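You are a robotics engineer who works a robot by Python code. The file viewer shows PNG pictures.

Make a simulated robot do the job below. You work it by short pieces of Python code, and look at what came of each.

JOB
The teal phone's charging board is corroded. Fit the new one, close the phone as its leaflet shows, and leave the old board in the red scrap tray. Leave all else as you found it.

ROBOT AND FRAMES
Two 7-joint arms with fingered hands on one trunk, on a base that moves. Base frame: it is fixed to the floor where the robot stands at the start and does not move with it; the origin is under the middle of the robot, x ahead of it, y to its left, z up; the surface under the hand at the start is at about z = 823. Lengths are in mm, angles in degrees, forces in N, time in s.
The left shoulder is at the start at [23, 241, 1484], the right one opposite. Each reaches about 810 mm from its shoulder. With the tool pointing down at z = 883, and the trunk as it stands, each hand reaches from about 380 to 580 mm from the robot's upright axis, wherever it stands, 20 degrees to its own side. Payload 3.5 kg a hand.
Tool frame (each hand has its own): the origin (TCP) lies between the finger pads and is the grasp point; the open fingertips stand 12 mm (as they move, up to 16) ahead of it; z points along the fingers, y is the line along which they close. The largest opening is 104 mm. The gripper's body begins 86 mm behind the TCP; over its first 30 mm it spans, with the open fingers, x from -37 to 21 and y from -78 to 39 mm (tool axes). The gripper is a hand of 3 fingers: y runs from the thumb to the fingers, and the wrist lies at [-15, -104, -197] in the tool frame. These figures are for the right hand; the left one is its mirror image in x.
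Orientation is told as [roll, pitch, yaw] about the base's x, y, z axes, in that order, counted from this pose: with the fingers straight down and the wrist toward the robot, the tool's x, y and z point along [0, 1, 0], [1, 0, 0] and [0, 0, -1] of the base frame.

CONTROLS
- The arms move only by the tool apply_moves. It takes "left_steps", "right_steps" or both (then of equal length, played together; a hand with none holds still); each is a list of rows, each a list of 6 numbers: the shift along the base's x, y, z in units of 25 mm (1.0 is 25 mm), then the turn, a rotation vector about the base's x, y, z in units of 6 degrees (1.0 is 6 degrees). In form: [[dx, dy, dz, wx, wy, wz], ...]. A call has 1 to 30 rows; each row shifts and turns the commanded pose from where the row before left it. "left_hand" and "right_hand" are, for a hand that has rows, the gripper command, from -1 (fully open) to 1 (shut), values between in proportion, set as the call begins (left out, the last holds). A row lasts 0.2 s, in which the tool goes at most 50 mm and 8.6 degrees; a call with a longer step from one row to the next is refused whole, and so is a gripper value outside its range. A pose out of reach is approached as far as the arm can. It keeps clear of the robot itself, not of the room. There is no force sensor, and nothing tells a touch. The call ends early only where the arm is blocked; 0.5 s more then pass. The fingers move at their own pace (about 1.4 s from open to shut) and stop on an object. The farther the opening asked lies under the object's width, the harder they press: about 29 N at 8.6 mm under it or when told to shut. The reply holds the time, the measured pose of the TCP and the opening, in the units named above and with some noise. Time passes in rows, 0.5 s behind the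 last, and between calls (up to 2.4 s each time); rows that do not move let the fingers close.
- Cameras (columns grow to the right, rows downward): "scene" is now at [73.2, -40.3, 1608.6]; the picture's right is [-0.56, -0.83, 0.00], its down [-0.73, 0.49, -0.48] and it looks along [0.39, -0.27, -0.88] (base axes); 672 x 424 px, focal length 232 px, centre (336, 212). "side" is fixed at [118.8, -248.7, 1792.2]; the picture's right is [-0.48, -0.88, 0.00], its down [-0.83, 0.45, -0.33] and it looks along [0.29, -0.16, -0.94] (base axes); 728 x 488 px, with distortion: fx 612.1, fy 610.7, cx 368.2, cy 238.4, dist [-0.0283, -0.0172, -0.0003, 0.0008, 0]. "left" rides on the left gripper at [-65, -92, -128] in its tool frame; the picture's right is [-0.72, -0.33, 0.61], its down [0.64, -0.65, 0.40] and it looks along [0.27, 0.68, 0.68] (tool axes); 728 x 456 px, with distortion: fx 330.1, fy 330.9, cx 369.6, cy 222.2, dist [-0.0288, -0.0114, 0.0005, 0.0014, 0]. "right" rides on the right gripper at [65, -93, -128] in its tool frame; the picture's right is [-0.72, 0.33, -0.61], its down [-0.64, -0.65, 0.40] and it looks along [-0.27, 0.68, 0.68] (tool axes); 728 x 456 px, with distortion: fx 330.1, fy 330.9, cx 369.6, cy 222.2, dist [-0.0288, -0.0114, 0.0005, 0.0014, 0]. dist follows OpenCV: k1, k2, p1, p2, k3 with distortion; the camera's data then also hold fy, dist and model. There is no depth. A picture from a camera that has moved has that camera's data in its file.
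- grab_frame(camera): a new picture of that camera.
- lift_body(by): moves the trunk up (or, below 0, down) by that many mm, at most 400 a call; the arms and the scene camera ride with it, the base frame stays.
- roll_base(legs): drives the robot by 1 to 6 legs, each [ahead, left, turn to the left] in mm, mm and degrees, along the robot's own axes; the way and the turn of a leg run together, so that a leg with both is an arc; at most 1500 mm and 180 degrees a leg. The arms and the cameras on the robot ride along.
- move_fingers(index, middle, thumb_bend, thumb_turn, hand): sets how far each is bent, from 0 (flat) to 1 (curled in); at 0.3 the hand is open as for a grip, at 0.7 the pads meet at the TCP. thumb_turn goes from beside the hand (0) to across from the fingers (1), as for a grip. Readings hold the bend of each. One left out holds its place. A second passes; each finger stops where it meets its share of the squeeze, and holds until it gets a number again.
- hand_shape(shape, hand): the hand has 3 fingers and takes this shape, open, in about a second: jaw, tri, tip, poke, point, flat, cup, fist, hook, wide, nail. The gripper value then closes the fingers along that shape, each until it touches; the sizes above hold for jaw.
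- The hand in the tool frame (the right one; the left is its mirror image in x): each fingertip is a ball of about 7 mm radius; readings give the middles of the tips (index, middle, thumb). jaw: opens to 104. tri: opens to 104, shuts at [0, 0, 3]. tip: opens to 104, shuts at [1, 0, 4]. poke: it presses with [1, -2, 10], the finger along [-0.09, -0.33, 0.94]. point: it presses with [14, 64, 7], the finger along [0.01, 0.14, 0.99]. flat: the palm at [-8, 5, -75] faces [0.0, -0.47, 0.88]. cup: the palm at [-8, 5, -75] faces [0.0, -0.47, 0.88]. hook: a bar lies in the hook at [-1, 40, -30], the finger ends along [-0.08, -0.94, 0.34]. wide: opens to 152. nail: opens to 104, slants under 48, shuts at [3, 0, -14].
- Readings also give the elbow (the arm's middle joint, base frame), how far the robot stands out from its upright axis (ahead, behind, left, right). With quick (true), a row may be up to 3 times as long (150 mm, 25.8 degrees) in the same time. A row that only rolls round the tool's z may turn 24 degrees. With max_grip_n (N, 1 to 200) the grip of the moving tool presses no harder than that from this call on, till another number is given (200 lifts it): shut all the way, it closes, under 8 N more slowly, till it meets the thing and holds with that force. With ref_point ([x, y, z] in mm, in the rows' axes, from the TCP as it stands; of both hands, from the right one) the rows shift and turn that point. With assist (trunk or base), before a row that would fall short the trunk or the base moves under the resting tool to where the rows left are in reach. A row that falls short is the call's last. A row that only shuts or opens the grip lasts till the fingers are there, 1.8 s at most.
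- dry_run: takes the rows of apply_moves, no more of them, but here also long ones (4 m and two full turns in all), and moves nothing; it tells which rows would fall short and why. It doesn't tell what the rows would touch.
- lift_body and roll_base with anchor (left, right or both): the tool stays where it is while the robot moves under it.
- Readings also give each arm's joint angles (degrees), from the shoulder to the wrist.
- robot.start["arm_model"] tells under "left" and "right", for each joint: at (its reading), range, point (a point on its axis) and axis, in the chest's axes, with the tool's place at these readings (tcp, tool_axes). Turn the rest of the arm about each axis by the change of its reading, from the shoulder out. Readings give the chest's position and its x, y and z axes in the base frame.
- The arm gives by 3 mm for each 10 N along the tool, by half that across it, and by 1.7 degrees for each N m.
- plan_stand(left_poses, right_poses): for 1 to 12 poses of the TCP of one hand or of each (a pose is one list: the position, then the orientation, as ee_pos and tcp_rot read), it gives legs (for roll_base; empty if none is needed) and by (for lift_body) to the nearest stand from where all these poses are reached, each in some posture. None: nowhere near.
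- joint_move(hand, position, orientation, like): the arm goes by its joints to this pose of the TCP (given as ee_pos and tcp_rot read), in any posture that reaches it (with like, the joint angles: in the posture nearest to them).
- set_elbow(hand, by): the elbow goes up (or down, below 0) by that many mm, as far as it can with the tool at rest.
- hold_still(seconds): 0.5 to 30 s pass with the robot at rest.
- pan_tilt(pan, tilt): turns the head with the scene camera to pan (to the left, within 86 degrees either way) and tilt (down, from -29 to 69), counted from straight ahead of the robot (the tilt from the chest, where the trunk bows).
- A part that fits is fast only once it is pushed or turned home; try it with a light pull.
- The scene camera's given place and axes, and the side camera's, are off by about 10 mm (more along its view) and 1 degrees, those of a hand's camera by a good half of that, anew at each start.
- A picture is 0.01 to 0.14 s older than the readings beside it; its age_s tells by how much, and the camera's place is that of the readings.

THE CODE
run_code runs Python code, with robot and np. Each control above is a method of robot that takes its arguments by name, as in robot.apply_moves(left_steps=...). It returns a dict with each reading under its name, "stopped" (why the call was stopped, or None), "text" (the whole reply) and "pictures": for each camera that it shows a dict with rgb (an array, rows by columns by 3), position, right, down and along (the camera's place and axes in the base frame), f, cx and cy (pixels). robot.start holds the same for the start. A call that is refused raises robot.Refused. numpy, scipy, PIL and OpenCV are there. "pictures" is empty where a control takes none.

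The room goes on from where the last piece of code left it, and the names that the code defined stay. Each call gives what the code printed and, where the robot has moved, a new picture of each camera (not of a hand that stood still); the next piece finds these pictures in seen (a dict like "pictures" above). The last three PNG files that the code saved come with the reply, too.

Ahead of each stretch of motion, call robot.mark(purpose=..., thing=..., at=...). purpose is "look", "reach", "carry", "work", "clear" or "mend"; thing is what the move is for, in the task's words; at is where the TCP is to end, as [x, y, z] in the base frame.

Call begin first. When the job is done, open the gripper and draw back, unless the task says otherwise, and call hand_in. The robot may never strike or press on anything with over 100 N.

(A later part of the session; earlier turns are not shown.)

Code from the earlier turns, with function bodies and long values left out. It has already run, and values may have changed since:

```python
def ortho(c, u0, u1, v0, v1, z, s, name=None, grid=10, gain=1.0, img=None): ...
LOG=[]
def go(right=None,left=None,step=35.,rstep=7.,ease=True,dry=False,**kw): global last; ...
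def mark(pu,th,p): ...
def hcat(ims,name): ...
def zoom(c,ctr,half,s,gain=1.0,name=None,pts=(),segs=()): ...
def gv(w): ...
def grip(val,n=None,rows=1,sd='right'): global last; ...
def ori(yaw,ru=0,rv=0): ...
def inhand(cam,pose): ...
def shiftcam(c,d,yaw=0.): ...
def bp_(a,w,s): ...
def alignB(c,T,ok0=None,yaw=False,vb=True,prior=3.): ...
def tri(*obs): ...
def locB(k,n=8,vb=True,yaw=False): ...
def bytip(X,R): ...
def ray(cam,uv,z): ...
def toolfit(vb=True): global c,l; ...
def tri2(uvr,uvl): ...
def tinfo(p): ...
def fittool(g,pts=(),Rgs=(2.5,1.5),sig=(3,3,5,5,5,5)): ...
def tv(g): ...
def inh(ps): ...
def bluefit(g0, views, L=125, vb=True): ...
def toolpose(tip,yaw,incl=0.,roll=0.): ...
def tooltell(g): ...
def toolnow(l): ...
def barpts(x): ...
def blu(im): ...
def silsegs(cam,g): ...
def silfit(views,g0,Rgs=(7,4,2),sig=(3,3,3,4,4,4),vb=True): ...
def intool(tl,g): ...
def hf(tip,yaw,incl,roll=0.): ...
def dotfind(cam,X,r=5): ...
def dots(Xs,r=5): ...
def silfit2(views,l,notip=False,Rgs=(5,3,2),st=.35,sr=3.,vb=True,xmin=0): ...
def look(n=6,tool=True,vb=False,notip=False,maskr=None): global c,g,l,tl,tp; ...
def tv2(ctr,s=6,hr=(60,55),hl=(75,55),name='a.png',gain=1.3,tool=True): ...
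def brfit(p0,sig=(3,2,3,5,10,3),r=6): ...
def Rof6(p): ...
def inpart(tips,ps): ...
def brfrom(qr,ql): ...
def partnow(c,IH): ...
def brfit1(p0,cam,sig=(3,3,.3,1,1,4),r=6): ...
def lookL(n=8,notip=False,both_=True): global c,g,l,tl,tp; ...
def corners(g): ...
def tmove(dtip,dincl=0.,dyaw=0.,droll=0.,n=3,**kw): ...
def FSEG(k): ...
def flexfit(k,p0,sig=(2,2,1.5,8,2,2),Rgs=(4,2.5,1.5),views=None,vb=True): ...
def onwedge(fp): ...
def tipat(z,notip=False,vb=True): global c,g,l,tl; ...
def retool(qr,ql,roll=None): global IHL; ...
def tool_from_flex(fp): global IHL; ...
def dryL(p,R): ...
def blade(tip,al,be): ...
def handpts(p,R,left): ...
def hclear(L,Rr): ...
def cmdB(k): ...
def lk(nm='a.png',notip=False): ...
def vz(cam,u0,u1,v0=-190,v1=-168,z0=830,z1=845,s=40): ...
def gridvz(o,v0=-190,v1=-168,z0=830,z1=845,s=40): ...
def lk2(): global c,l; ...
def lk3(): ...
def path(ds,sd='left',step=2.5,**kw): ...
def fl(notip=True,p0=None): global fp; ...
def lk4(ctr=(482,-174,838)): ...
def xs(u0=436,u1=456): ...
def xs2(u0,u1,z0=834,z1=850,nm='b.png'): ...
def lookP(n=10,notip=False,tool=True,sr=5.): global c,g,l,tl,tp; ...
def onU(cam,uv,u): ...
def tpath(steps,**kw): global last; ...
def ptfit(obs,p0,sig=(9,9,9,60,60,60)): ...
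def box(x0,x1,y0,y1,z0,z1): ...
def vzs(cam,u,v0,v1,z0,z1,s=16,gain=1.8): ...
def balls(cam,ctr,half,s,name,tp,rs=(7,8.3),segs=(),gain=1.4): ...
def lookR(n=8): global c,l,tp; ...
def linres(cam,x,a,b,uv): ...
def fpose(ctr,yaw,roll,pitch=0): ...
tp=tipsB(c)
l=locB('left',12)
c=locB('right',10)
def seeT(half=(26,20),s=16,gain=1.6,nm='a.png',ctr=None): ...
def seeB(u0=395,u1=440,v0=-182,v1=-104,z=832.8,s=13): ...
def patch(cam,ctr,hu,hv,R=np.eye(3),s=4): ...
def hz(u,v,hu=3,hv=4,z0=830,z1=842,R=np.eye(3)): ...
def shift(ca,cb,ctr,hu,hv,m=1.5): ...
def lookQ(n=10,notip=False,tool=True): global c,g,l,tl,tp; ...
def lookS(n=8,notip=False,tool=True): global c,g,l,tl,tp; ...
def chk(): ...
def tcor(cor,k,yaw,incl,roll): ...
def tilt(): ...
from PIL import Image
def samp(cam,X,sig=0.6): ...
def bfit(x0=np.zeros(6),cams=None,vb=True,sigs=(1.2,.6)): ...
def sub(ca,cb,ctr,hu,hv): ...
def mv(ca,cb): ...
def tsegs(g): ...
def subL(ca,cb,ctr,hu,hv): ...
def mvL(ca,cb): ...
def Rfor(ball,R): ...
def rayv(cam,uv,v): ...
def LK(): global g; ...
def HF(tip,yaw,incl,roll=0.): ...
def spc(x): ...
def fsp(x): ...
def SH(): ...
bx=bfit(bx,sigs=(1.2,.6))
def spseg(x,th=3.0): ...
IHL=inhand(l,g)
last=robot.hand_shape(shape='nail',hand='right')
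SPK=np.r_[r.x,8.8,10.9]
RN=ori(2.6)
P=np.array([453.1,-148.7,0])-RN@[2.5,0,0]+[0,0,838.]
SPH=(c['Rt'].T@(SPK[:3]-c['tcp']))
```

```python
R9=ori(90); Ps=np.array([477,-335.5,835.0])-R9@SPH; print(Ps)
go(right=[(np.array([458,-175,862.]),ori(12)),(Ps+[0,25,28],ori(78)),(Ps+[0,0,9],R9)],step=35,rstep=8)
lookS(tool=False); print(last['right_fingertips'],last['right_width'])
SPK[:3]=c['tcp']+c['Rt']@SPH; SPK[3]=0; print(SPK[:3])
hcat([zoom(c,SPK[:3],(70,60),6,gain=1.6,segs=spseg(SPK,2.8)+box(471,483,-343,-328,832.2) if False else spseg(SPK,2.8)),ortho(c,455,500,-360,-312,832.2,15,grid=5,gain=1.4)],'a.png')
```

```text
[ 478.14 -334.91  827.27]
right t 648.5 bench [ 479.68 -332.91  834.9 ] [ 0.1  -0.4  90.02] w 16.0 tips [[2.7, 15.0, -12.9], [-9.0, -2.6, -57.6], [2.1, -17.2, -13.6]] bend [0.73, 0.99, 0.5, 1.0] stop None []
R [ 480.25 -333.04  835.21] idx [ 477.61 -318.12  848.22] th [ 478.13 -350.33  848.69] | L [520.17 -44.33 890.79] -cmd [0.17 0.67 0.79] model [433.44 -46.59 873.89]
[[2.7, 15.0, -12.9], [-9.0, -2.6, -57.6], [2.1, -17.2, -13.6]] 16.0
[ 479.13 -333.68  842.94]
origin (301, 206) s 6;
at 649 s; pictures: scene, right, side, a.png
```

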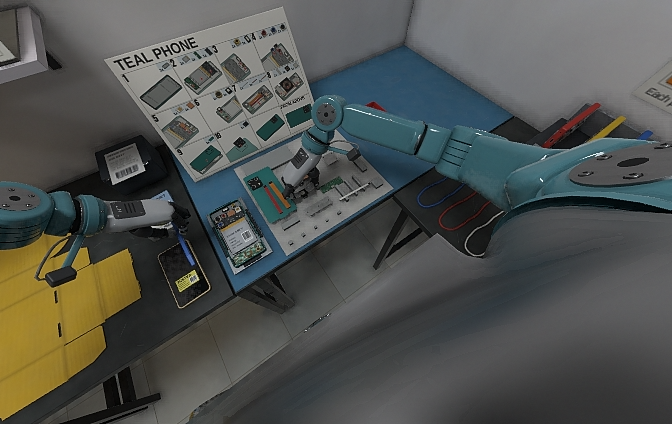

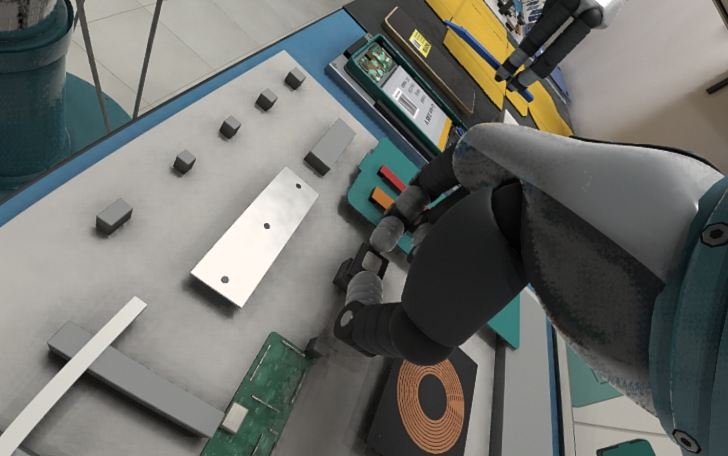

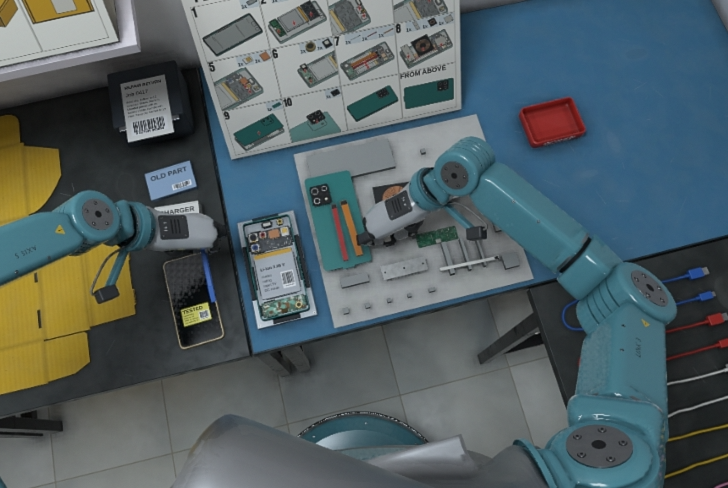

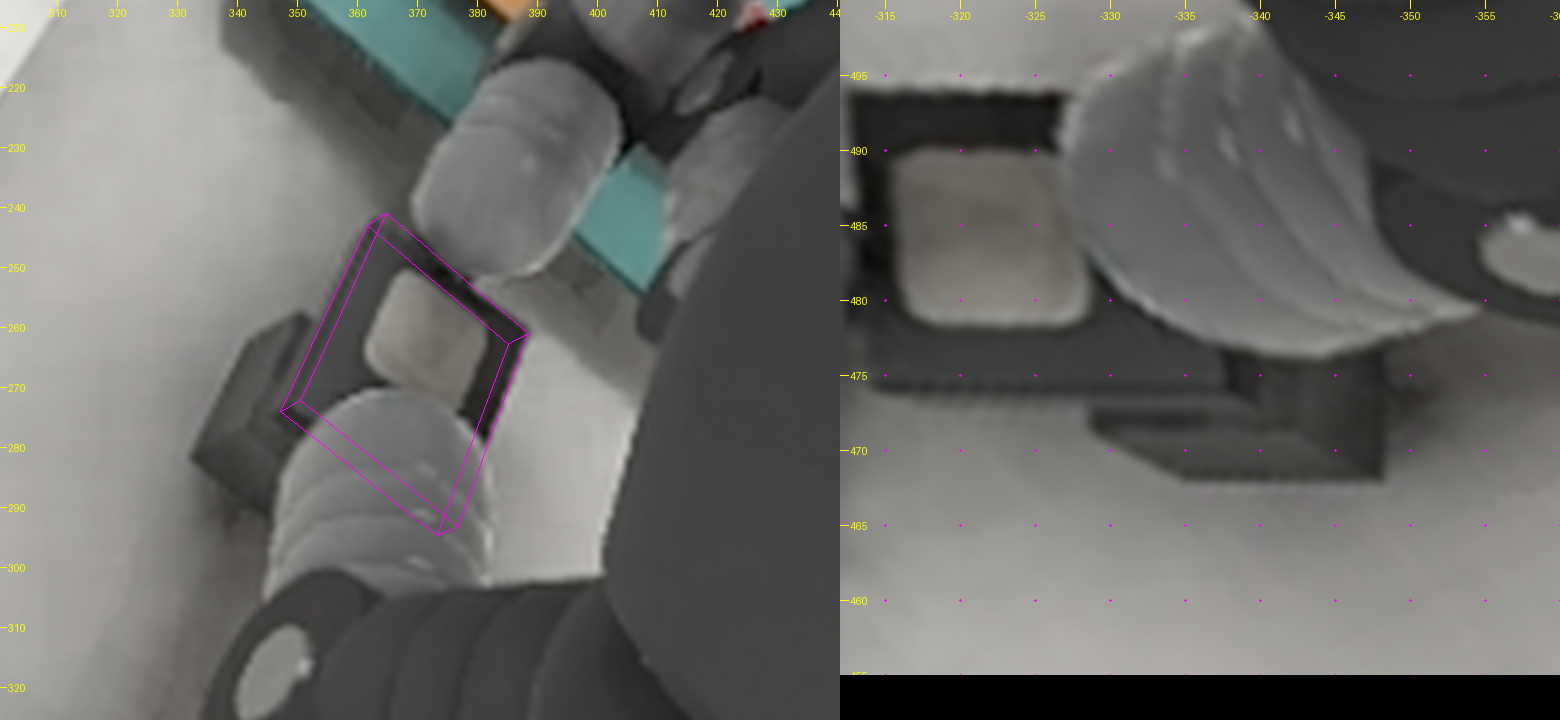

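```python
path([(-2.0,-2.2,-4),(0,0,-3.6)],sd='right',step=4)
grip(gv(25),rows=3)
lookS(tool=False); print(last['right_fingertips'],last['right_width'])
SPK[:3]=[477.3,-335.5,835.0]
hcat([zoom(c,SPK[:3],(50,45),8,gain=1.6,segs=spseg(SPK,2.8)),ortho(c,455,500,-360,-312,835,15,grid=5,gain=1.4)],'a.png')
```

```text
right t 649.5 bench [ 478.65 -333.7   828.7 ] [ 0.1  -0.3  89.82] w 16.0 tips [[2.7, 15.0, -12.9], [-9.0, -2.6, -57.6], [2.1, -17.2, -13.6]] bend [0.73, 0.99, 0.5, 1.0] stop None []
right t 650.9 bench [ 478.62 -333.6   828.8 ] [ 0.1  -0.3  89.82] w 24.1 tips [[1.5, 19.6, -12.6], [-8.4, -3.8, -48.2], [1.9, -20.6, -14.3]] bend [0.71, 0.93, 0.5, 1.0] stop None []
R [ 478.34 -334.36  828.95] idx [ 476.94 -314.81  841.65] th [ 476.37 -355.02  843.15] | L [520.12 -44.28 890.84] -cmd [0.12 0.72 0.84] model [433.39 -46.55 873.94]
[[1.5, 19.6, -12.6], [-8.4, -3.8, -48.2], [1.9, -20.6, -14.3]] 24.1
origin (319, 223) s 8;
at 651 s; pictures: scene, right, side, a.png
```

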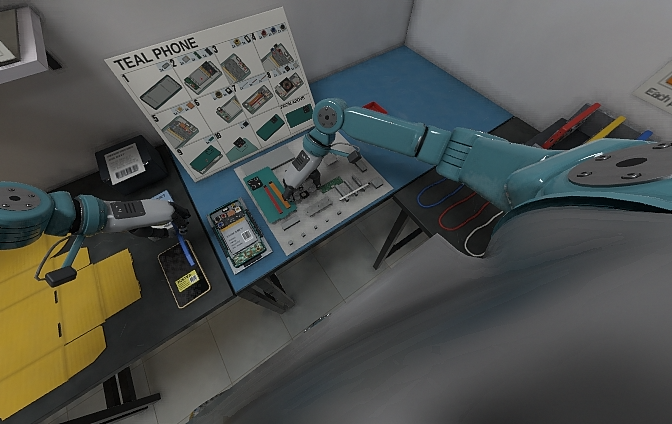

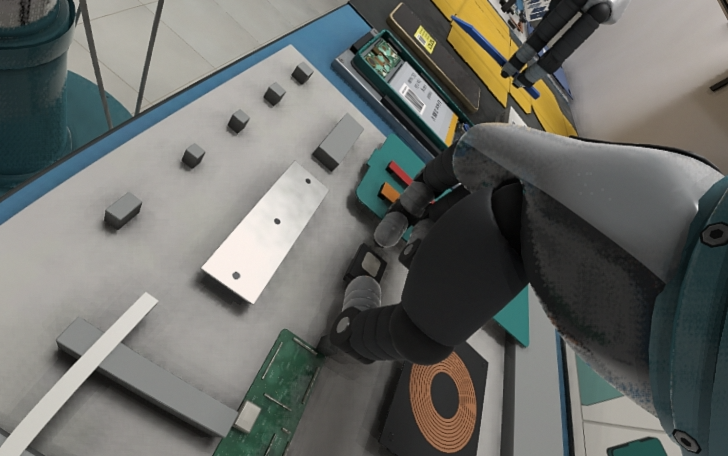

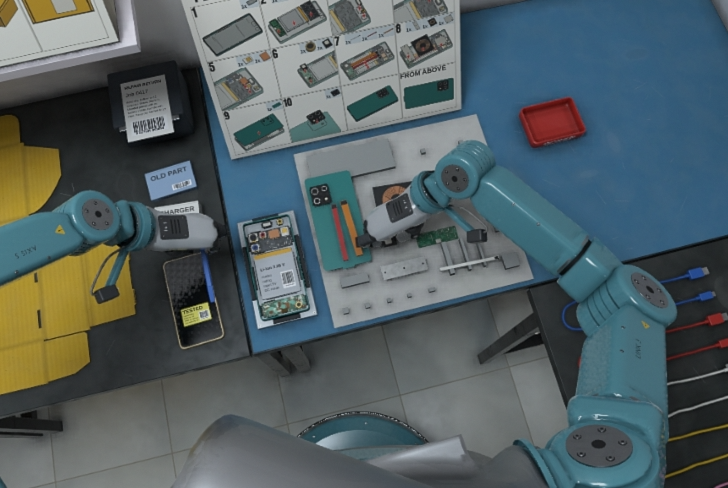

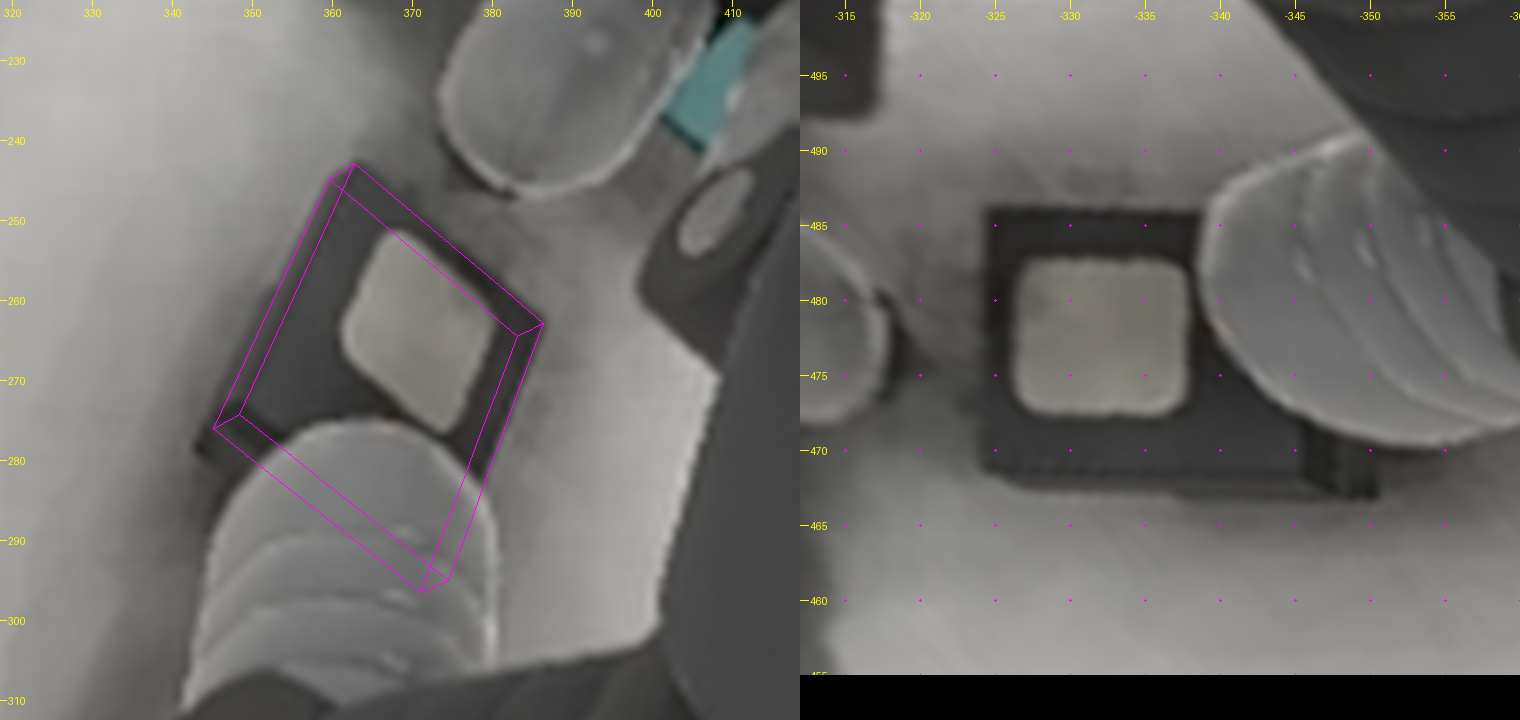

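```python
SPREST=np.array([477.4,-335.2,835.0,-0.5])
for ty,inc in ((0,40),(10,40),(0,48),(15,48)):
  Ls=hf((420.5,-118,840),ty,inc)
  print('tool',ty,inc,Ls[0].round(0),'cam',(Ls[0]+Ls[1]@[-65,-92,-128]).round(0))
  for vv in (-132,-150,-165):
    print('  v',vv,[(o,float(hclear(Ls,Rfor((429,vv,843.5),ori(*o)))[0])) for o in [(100,28,-18),(90,40,-10),(90,40,0),(80,40,10),(70,40,20),(90,45,-20)]])
go(left=[hf((422,-118,836),5,45)],dry=True)
```

```text
tool 0 40 [ 483. -119.  903.] cam [362.  -9. 952.]
  v -132 [((100, 28, -18), -10.0), ((90, 40, -10), -9.0), ((90, 40, 0), -17.0), ((80, 40, 10), -17.0), ((70, 40, 20), -10.0), ((90, 45, -20), 4.0)]
  v -150 [((100, 28, -18), -0.0), ((90, 40, -10), -5.0), ((90, 40, 0), -11.0), ((80, 40, 10), -13.0), ((70, 40, 20), -6.0), ((90, 45, -20), 3.0)]
  v -165 [((100, 28, -18), 7.0), ((90, 40, -10), -2.0), ((90, 40, 0), -7.0), ((80, 40, 10), -10.0), ((70, 40, 20), -3.0), ((90, 45, -20), 7.0)]
tool 10 40 [ 482. -108.  903.] cam [344. -21. 952.]
  v -132 [((100, 28, -18), -3.0), ((90, 40, -10), -2.0), ((90, 40, 0), -10.0), ((80, 40, 10), -12.0), ((70, 40, 20), -7.0), ((90, 45, -20), 7.0)]
  v -150 [((100, 28, -18), 8.0), ((90, 40, -10), -1.0), ((90, 40, 0), -7.0), ((80, 40, 10), -11.0), ((70, 40, 20), -6.0), ((90, 45, -20), 8.0)]
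  v -165 [((100, 28, -18), 11.0), ((90, 40, -10), 3.0), ((90, 40, 0), -2.0), ((80, 40, 10), -6.0), ((70, 40, 20), -2.0), ((90, 45, -20), 12.0)]
tool 0 48 [ 473. -119.  911.] cam [347.  -9. 942.]
  v -132 [((100, 28, -18), -22.0), ((90, 40, -10), -15.0), ((90, 40, 0), -18.0), ((80, 40, 10), -13.0), ((70, 40, 20), -12.0), ((90, 45, -20), -2.0)]
  v -150 [((100, 28, -18), -10.0), ((90, 40, -10), -9.0), ((90, 40, 0), -12.0), ((80, 40, 10), -9.0), ((70, 40, 20), 0.0), ((90, 45, -20), -3.0)]
  v -165 [((100, 28, -18), 1.0), ((90, 40, -10), -6.0), ((90, 40, 0), -9.0), ((80, 40, 10), -6.0), ((70, 40, 20), 4.0), ((90, 45, -20), 1.0)]
tool 15 48 [ 472. -106.  911.] cam [321. -32. 942.]
  v -132 [((100, 28, -18), -12.0), ((90, 40, -10), -7.0), ((90, 40, 0), -12.0), ((80, 40, 10), -10.0), ((70, 40, 20), -3.0), ((90, 45, -20), 2.0)]
  v -150 [((100, 28, -18), -0.0), ((90, 40, -10), -5.0), ((90, 40, 0), -9.0), ((80, 40, 10), -10.0), ((70, 40, 20), -1.0), ((90, 45, -20), 3.0)]
  v -165 [((100, 28, -18), 6.0), ((90, 40, -10), -1.0), ((90, 40, 0), -4.0), ((80, 40, 10), -4.0), ((70, 40, 20), 3.0), ((90, 45, -20), 8.0)]
7 every row is in reach
left fingertips at the last pose, as now bent (base frame): [[431.0, -241.0, 897.0], [442.0, -244.0, 909.0], [439.0, -224.0, 902.0]]
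at 651 s; pictures: scene, side
```

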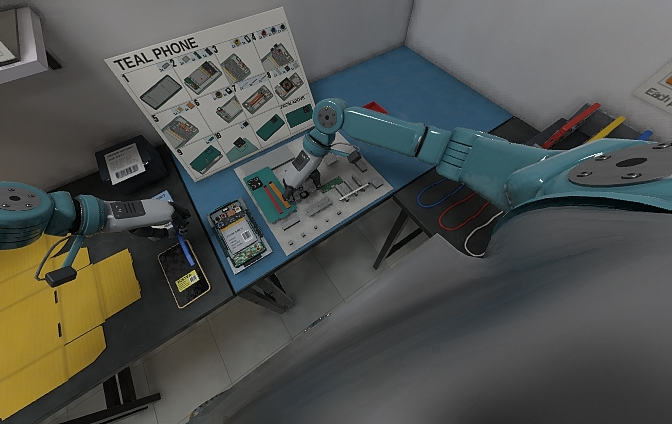

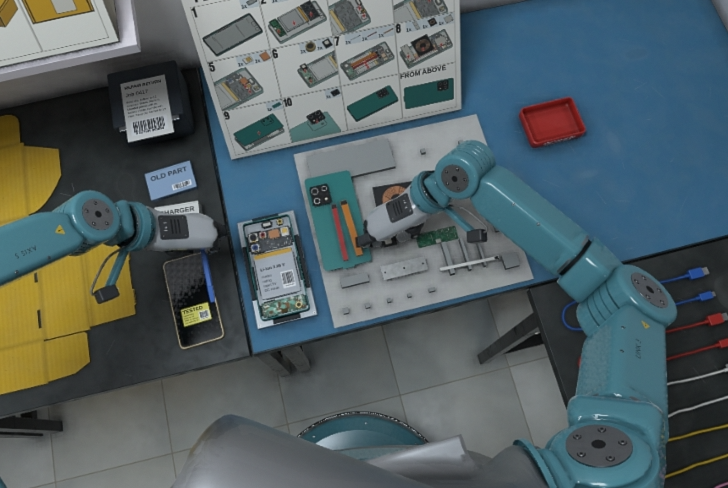

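```python
mark('clear','speaker',(470,-310,885))
pR,RR=cmdB('right'); RP=ori(100,28,-18)
go(right=[(pR+[0,0,14],RR),(np.array([462,-300,885.]),ori(93,9,-6))],step=20)
last=robot.hand_shape(shape='poke',hand='right'); LOG.append(last)
IHL=(np.array([-88,3.0,5.0]),IHL[1])
Lw=[hf((430,-95,862),8,20),hf((427,-119,845),15,34),hf((425.5,-121.5,838),15,34)]
Rw=[Rfor((450,-250,880),ori(96,18,-12)),Rfor((437,-195,866),RP),Rfor((435,-189,861),RP)]
print([hclear(a,b)[0] for a,b in zip(Lw,Rw)])
mark('work','old charging board',Lw[-1][0])
go(left=Lw,right=Rw,step=22,right_hand=1.0)
lookS(tool=False); g=silfit2([c,l],l,st=2.,sr=8.,Rgs=(10,7,4,3,2),sro=10.); print(corners(g).round(1).tolist(),inhand(l,g)[0]); cRef=c; lP=l
hcat([zoom(l,(423,-122,835),(36,30),11,gain=1.8,segs=tsegs(g)),zoom(c,(423,-122,835),(28,24),14,gain=1.8,segs=tsegs(g))],'a.png')
ortho(l,392,432,-182,-102,833.9,18,name='b.png',grid=5,gain=1.8)
```

```text
right t 652.4 bench [ 464.28 -299.33  884.  ] [-6.5  -8.6  93.22] w 24.1 tips [[1.5, 19.6, -12.6], [-8.4, -3.8, -48.2], [1.9, -20.6, -14.3]] bend [0.71, 0.93, 0.5, 1.0] stop None []
[np.float64(73.0), np.float64(23.0), np.float64(18.0)]
right t 656.0 bench [ 437.1  -187.56  865.  ] [-24.1  -23.7  105.12] w 0.2 tips [[1.5, 1.0, 3.5], [-8.5, -4.0, -46.8], [5.9, -2.7, -41.3]] bend [0.71, 0.93, 1.0, 1.0] stop None []
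left t 656.0 bench [ 492.96 -107.82  894.9 ] [ 36.7   -1.5  -82.48] w 3.6 tips [[-5.6, 7.2, 4.3], [11.1, 7.5, 3.1], [0.2, -11.0, 3.2]] bend [0.7, 0.7, 0.67, 1.0] stop None []
R [ 436.88 -188.1   865.37] idx [ 436.3  -185.72  862.29] th [ 419.78 -210.    896.6 ] | L [ 492.67 -108.3   895.66] -cmd [ 0.61 -0.58  1.47] model [ 426.17 -121.6   839.28]
sil n [16, 59] med 0.19 x [ 0.08  2.53  0.98 -0.93 -0.88 -2.35] tool tip [ 424.44 -120.62  841.31] yaw 11.9 incl 33.2 roll -2.5
[[425.3, -124.1, 841.2], [423.6, -117.2, 841.5]] [-88.05   1.86   2.4 ]
origin (498, 139) s 11; origin (296, 203) s 14;
at 656 s; pictures: scene, right, left, side, a.png, b.png
```

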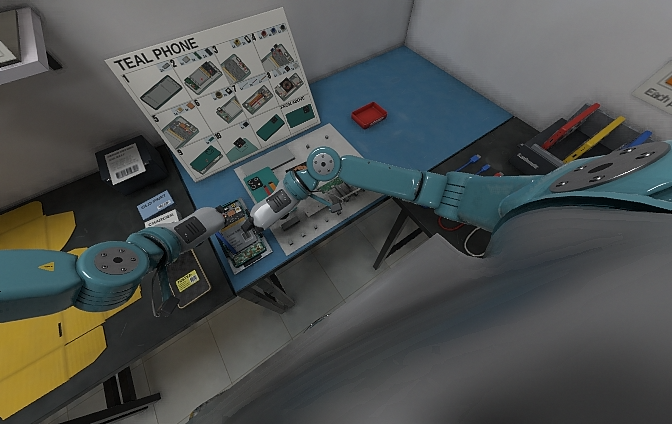

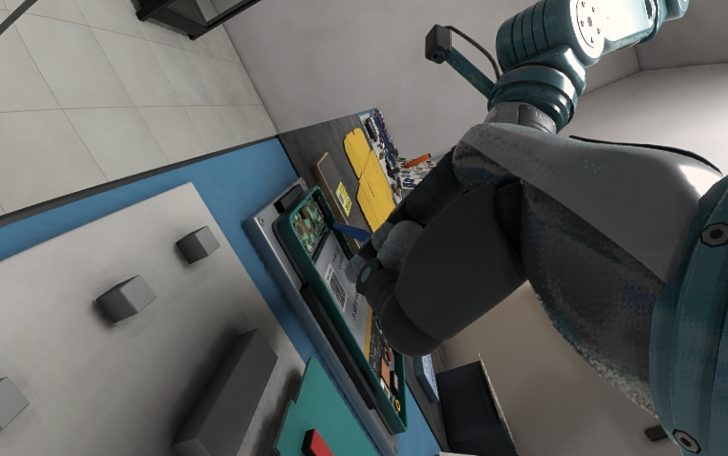

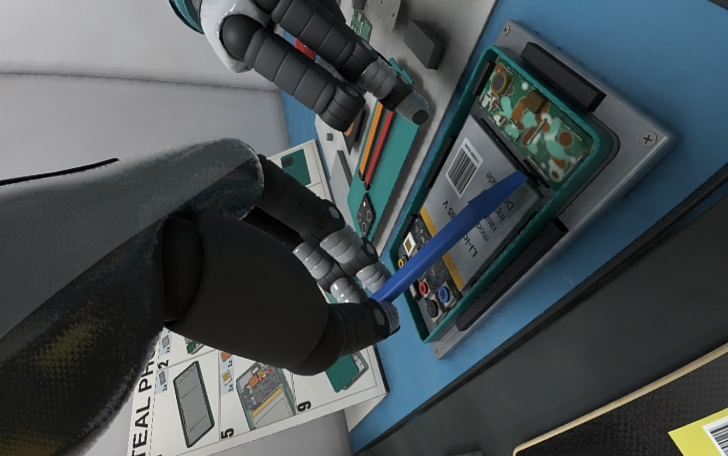

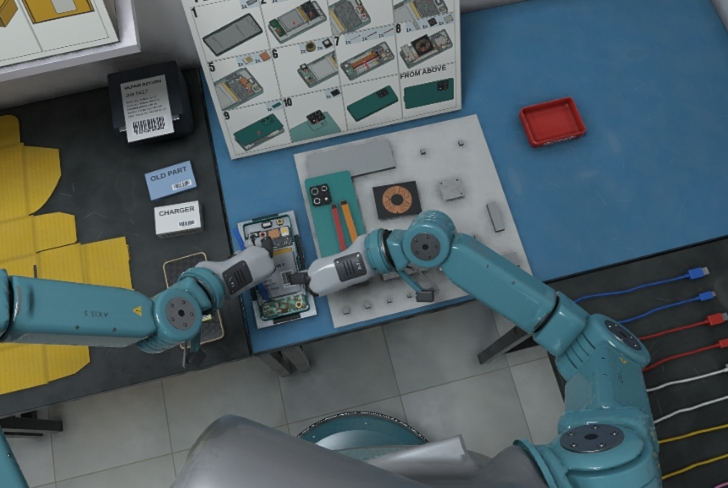

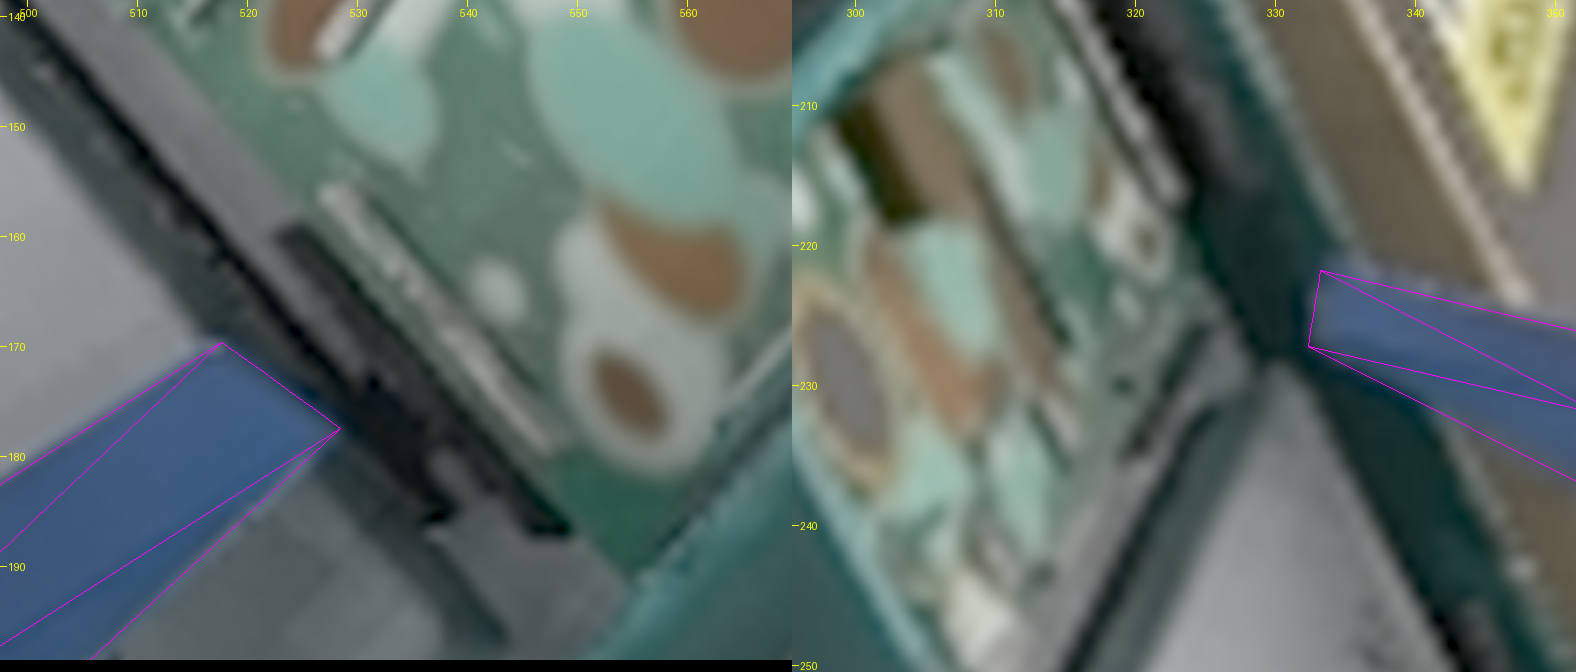

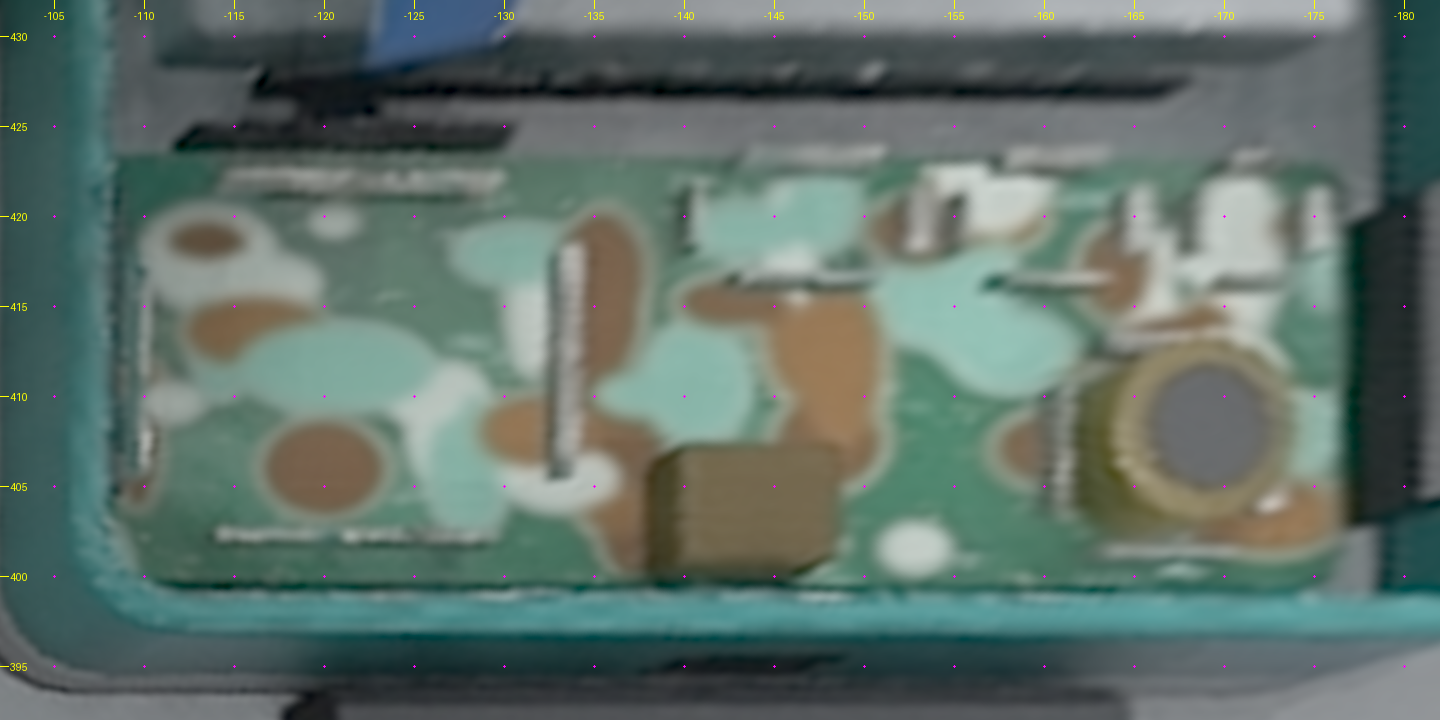

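```python
LK(); IHL=inhand(l,g); bx=bfit(bx)
a=zoom(l,(412,-140,834),(110,80),7,gain=1.3,segs=tsegs(g),name='a.png')
b=zoom(c,(412,-140,834),(110,80),7,gain=1.3,name='b.png')
ortho(l,390,445,-190,-100,832.7,14,name='c.png',gain=1.3)
```

```text
R [ 436.88 -188.1   865.37] idx [ 436.3  -185.72  862.29] th [ 419.78 -210.    896.6 ] | L [ 492.67 -108.29  895.67] -cmd [ 0.61 -0.57  1.47] model [ 426.17 -121.59  839.29]
sil n [16, 59] med 0.21 x [ 0.07  2.52  0.99 -0.81 -0.88 -2.35] tool tip [ 424.43 -120.61  841.33] yaw 11.9 incl 33.2 roll -2.4
[[425.3, -124.1, 841.2], [423.6, -117.2, 841.5]] inhand [-88.04   1.86   2.39]
bg [-0.  0.] {'far': [0.0, -0.0], 'mid': [0.0, 0.0], 'near': [0.0, 0.0], 'spk': [-0.0, 0.0], 'mot': [-0.0, 0.0]}
board d [0.65 0.14 0.04] yaw,roll,pitch [-0.5 -0.7 -1.5] rms 0.39
corners NL,FL,FR,NR [[400.4, -108.1, 832.0], [424.4, -108.3, 832.6], [423.8, -178.3, 833.5], [399.8, -178.1, 832.9]] far edge mid [[ 424.1 -137.3  833. ]]
origin (417, 43) s 7; origin (200, 142) s 7;
at 656 s; pictures: a.png, b.png, c.png
```

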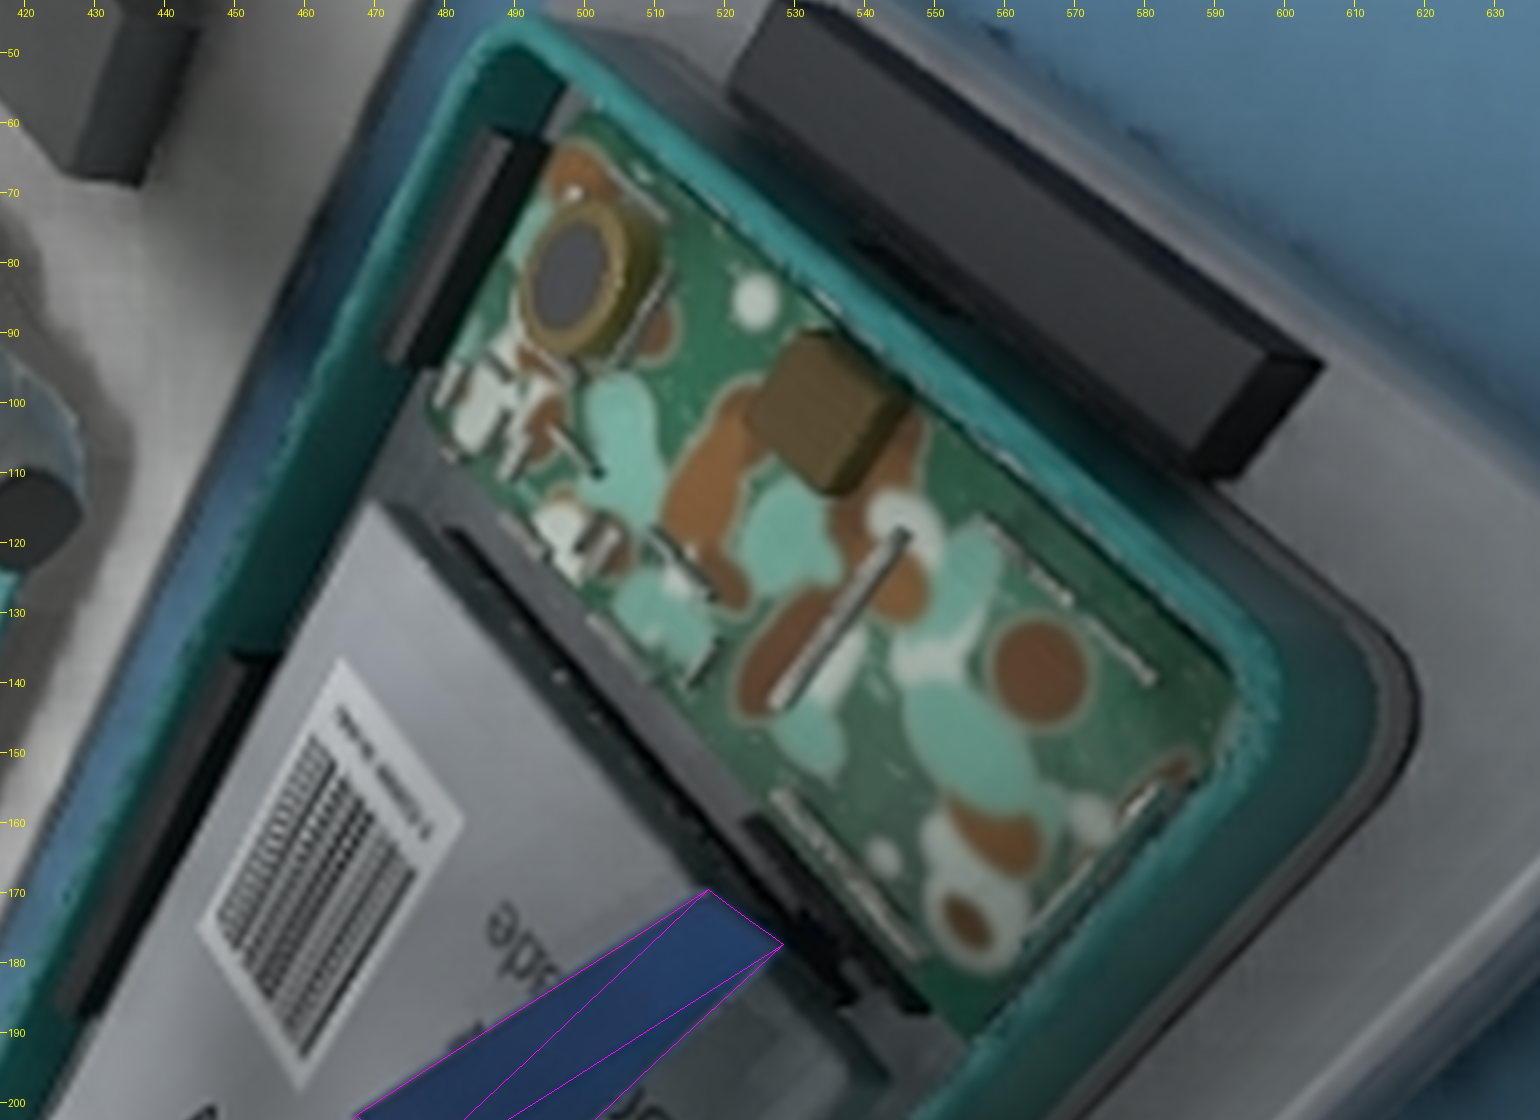

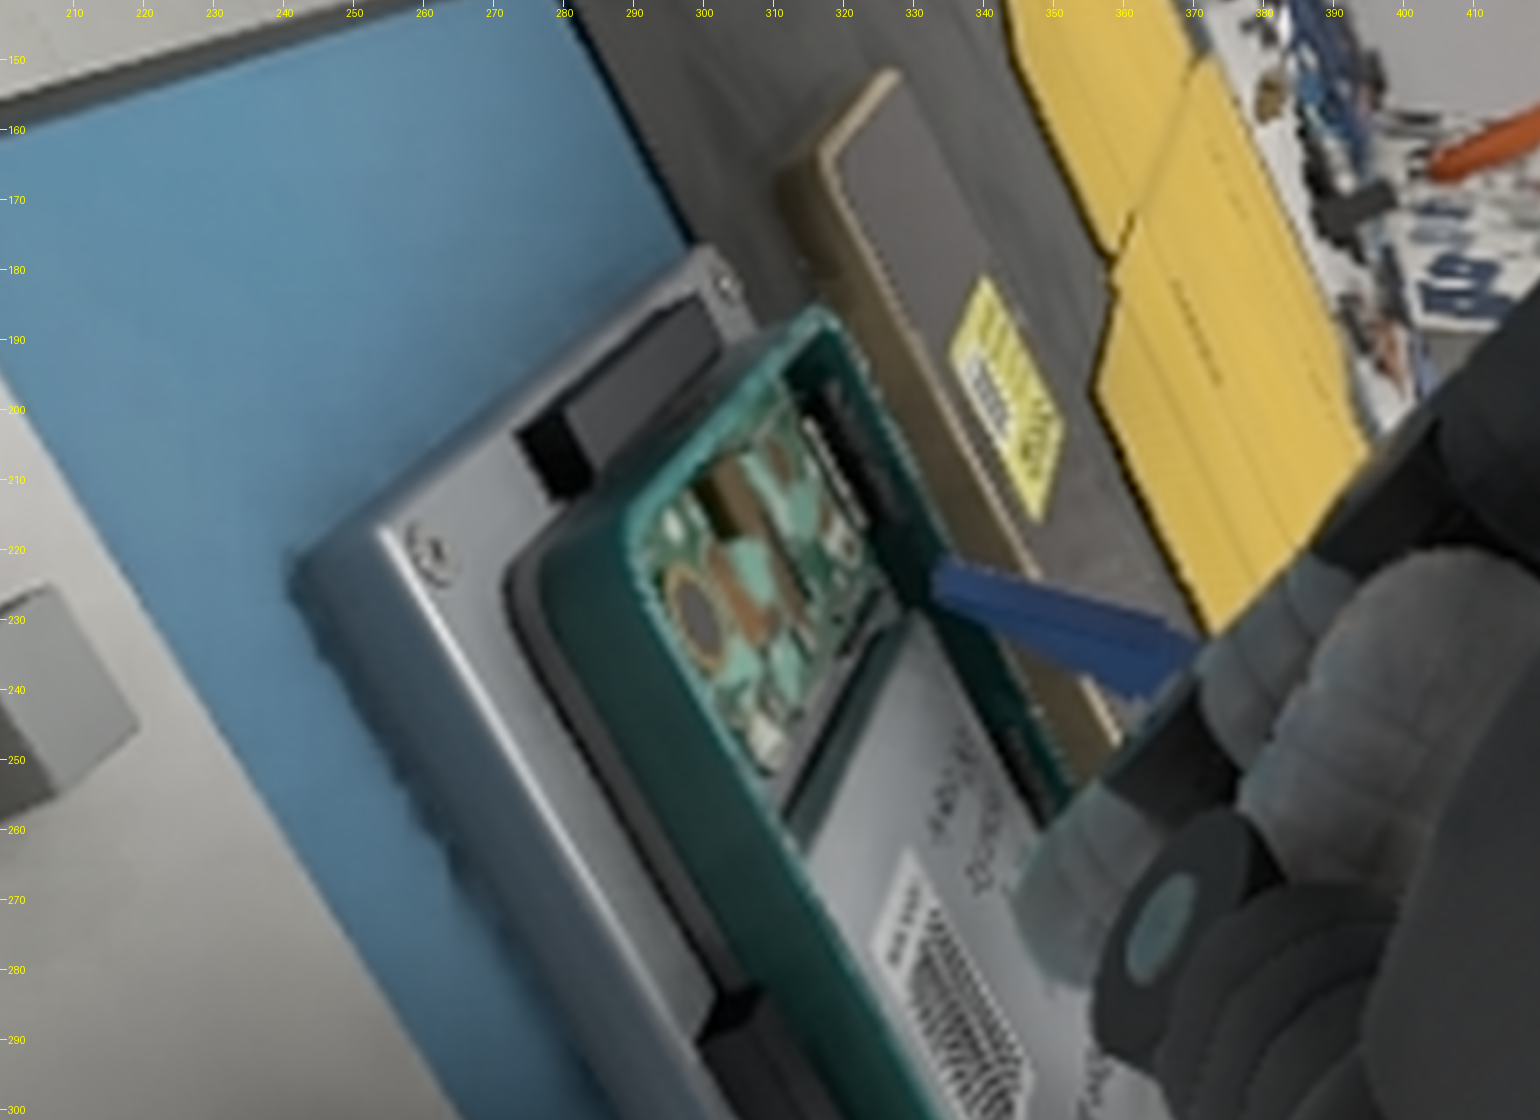

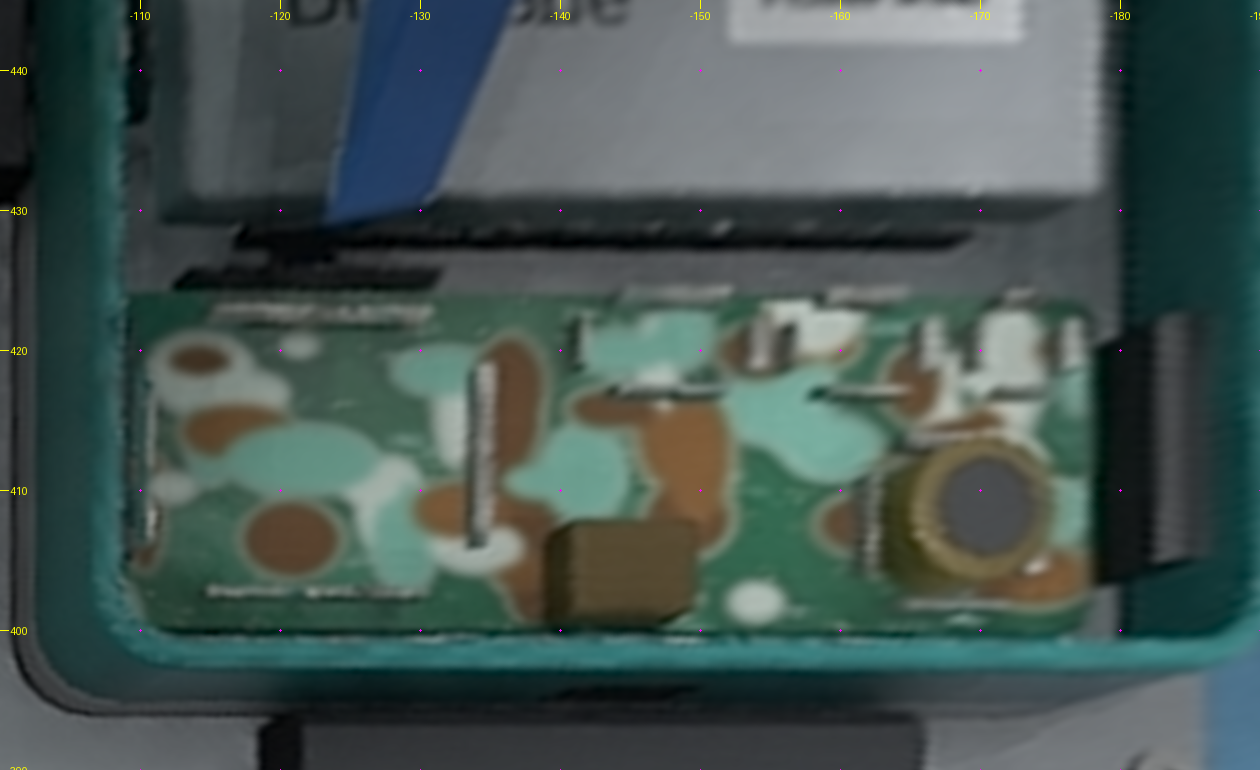

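```python
print(cmdB('left')[0], cmdB('right')[0], last.keys())
for yaw in (12,6,2):
  for inc in (34,40,45,50):
    L=hf((422.6,-121,832.9),yaw,inc,0); L2=hf((418,-121,843),yaw,inc,0)
    print(yaw,inc,L[0].round(0),'standby',hclear(L,cmdB('right'))[0],'hold',hclear(L2,Rfor(np.array([428,-158,843.5]),RP)) if isinstance(Rfor(np.array([428,-158,843.5]),RP),tuple) else hclear(L2,(Rfor(np.array([428,-158,843.5]),RP),RP)))
for inc in (40,45,50): go(left=[hf((423,-121,838),5,inc,0)],dry=True)
```

```text
[ 492.06 -107.72  894.19] [ 436.15 -190.34  864.62] dict_keys(['stopped', 'text', 'time_s', 'left_ee_pos', 'left_tcp_rot', 'left_width', 'left_shape', 'left_bend', 'left_fingertips', 'left_joint angles', 'left_elbow', 'right_ee_pos', 'right_tcp_rot', 'right_width', 'right_shape', 'right_bend', 'right_fingertips', 'right_joint angles', 'right_elbow', "left joints allow a turn about the tool's z of", "right joints allow a turn about the tool's z of", 'trunk travel left (down, up)', 'robot x, y, heading', 'stands out', 'chest position', 'chest axes', 'head pan, tilt', 'pictures'])
12 34 [ 490. -108.  888.] standby 14.0 hold (np.float64(17.0), (np.int64(1), np.int64(1)), array([ 465., -144.,  932.]), array([ 409., -147.,  895.]))
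12 40 [ 484. -110.  895.] standby 6.0 hold (np.float64(12.0), (np.int64(1), np.int64(3)), array([ 455., -146.,  936.]), array([ 404., -196.,  938.]))
12 45 [ 478. -111.  900.] standby -0.0 hold (np.float64(5.0), (np.int64(1), np.int64(3)), array([ 447., -147.,  938.]), array([ 404., -196.,  938.]))
12 50 [ 472. -112.  905.] standby -6.0 hold (np.float64(-2.0), (np.int64(1), np.int64(3)), array([ 439., -149.,  940.]), array([ 404., -196.,  938.]))
6 34 [ 491. -115.  888.] standby 9.0 hold (np.float64(15.0), (np.int64(1), np.int64(3)), array([ 462., -148.,  932.]), array([ 404., -196.,  938.]))
6 40 [ 485. -116.  895.] standby 2.0 hold (np.float64(7.0), (np.int64(1), np.int64(3)), array([ 452., -149.,  936.]), array([ 404., -196.,  938.]))
6 45 [ 479. -117.  900.] standby -4.0 hold (np.float64(1.0), (np.int64(1), np.int64(3)), array([ 444., -150.,  938.]), array([ 404., -196.,  938.]))
6 50 [ 473. -117.  905.] standby -9.0 hold (np.float64(-5.0), (np.int64(1), np.int64(3)), array([ 436., -151.,  940.]), array([ 404., -196.,  938.]))
2 34 [ 491. -120.  888.] standby 6.0 hold (np.float64(11.0), (np.int64(1), np.int64(3)), array([ 460., -151.,  932.]), array([ 404., -196.,  938.]))
2 40 [ 485. -120.  895.] standby -1.0 hold (np.float64(4.0), (np.int64(1), np.int64(3)), array([ 450., -152.,  936.]), array([ 404., -196.,  938.]))
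2 45 [ 479. -121.  900.] standby -7.0 hold (np.float64(-2.0), (np.int64(1), np.int64(3)), array([ 442., -152.,  938.]), array([ 404., -196.,  938.]))
2 50 [ 473. -121.  905.] standby -12.0 hold (np.float64(-7.0), (np.int64(1), np.int64(3)), array([ 434., -152.,  940.]), array([ 404., -196.,  938.]))
2 every row is in reach
left fingertips at the last pose, as now bent (base frame): [[436.0, -245.0, 893.0], [448.0, -248.0, 905.0], [445.0, -229.0, 897.0]]
4 every row is in reach
left fingertips at the last pose, as now bent (base frame): [[431.0, -244.0, 898.0], [442.0, -247.0, 911.0], [439.0, -228.0, 903.0]]
4 every row is in reach
left fingertips at the last pose, as now bent (base frame): [[426.0, -243.0, 903.0], [435.0, -246.0, 917.0], [433.0, -227.0, 908.0]]
at 656 s; pictures: scene, side
```

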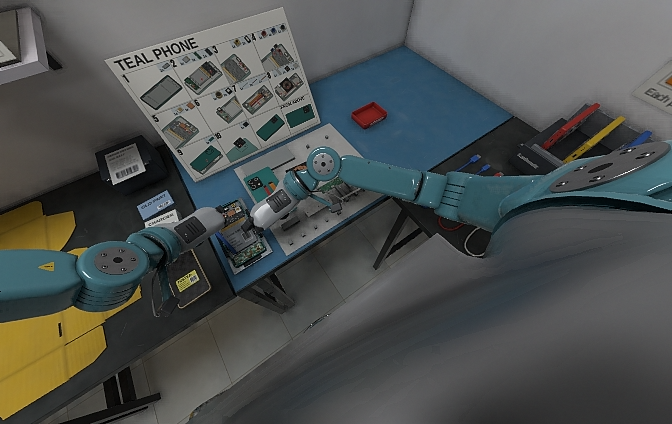

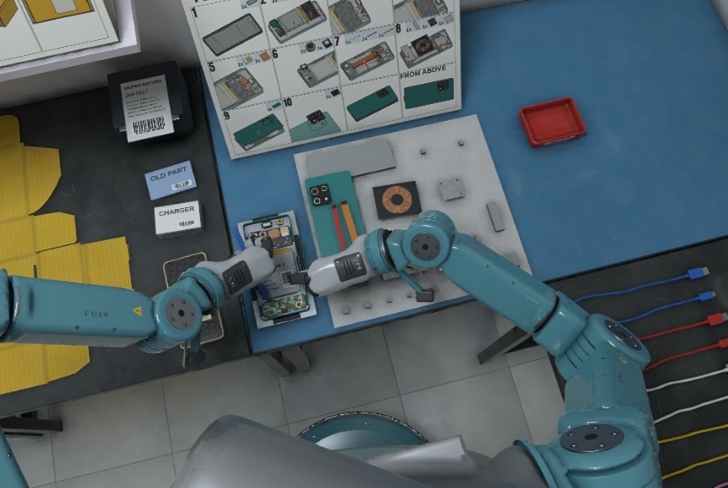

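```python
Image.fromarray(np.clip(c['rgb'],0,255).astype(np.uint8)).save('a.png'); Image.fromarray(np.clip(l['rgb'],0,255).astype(np.uint8)).save('b.png')
```

```text
at 656 s; pictures: a.png, b.png
```

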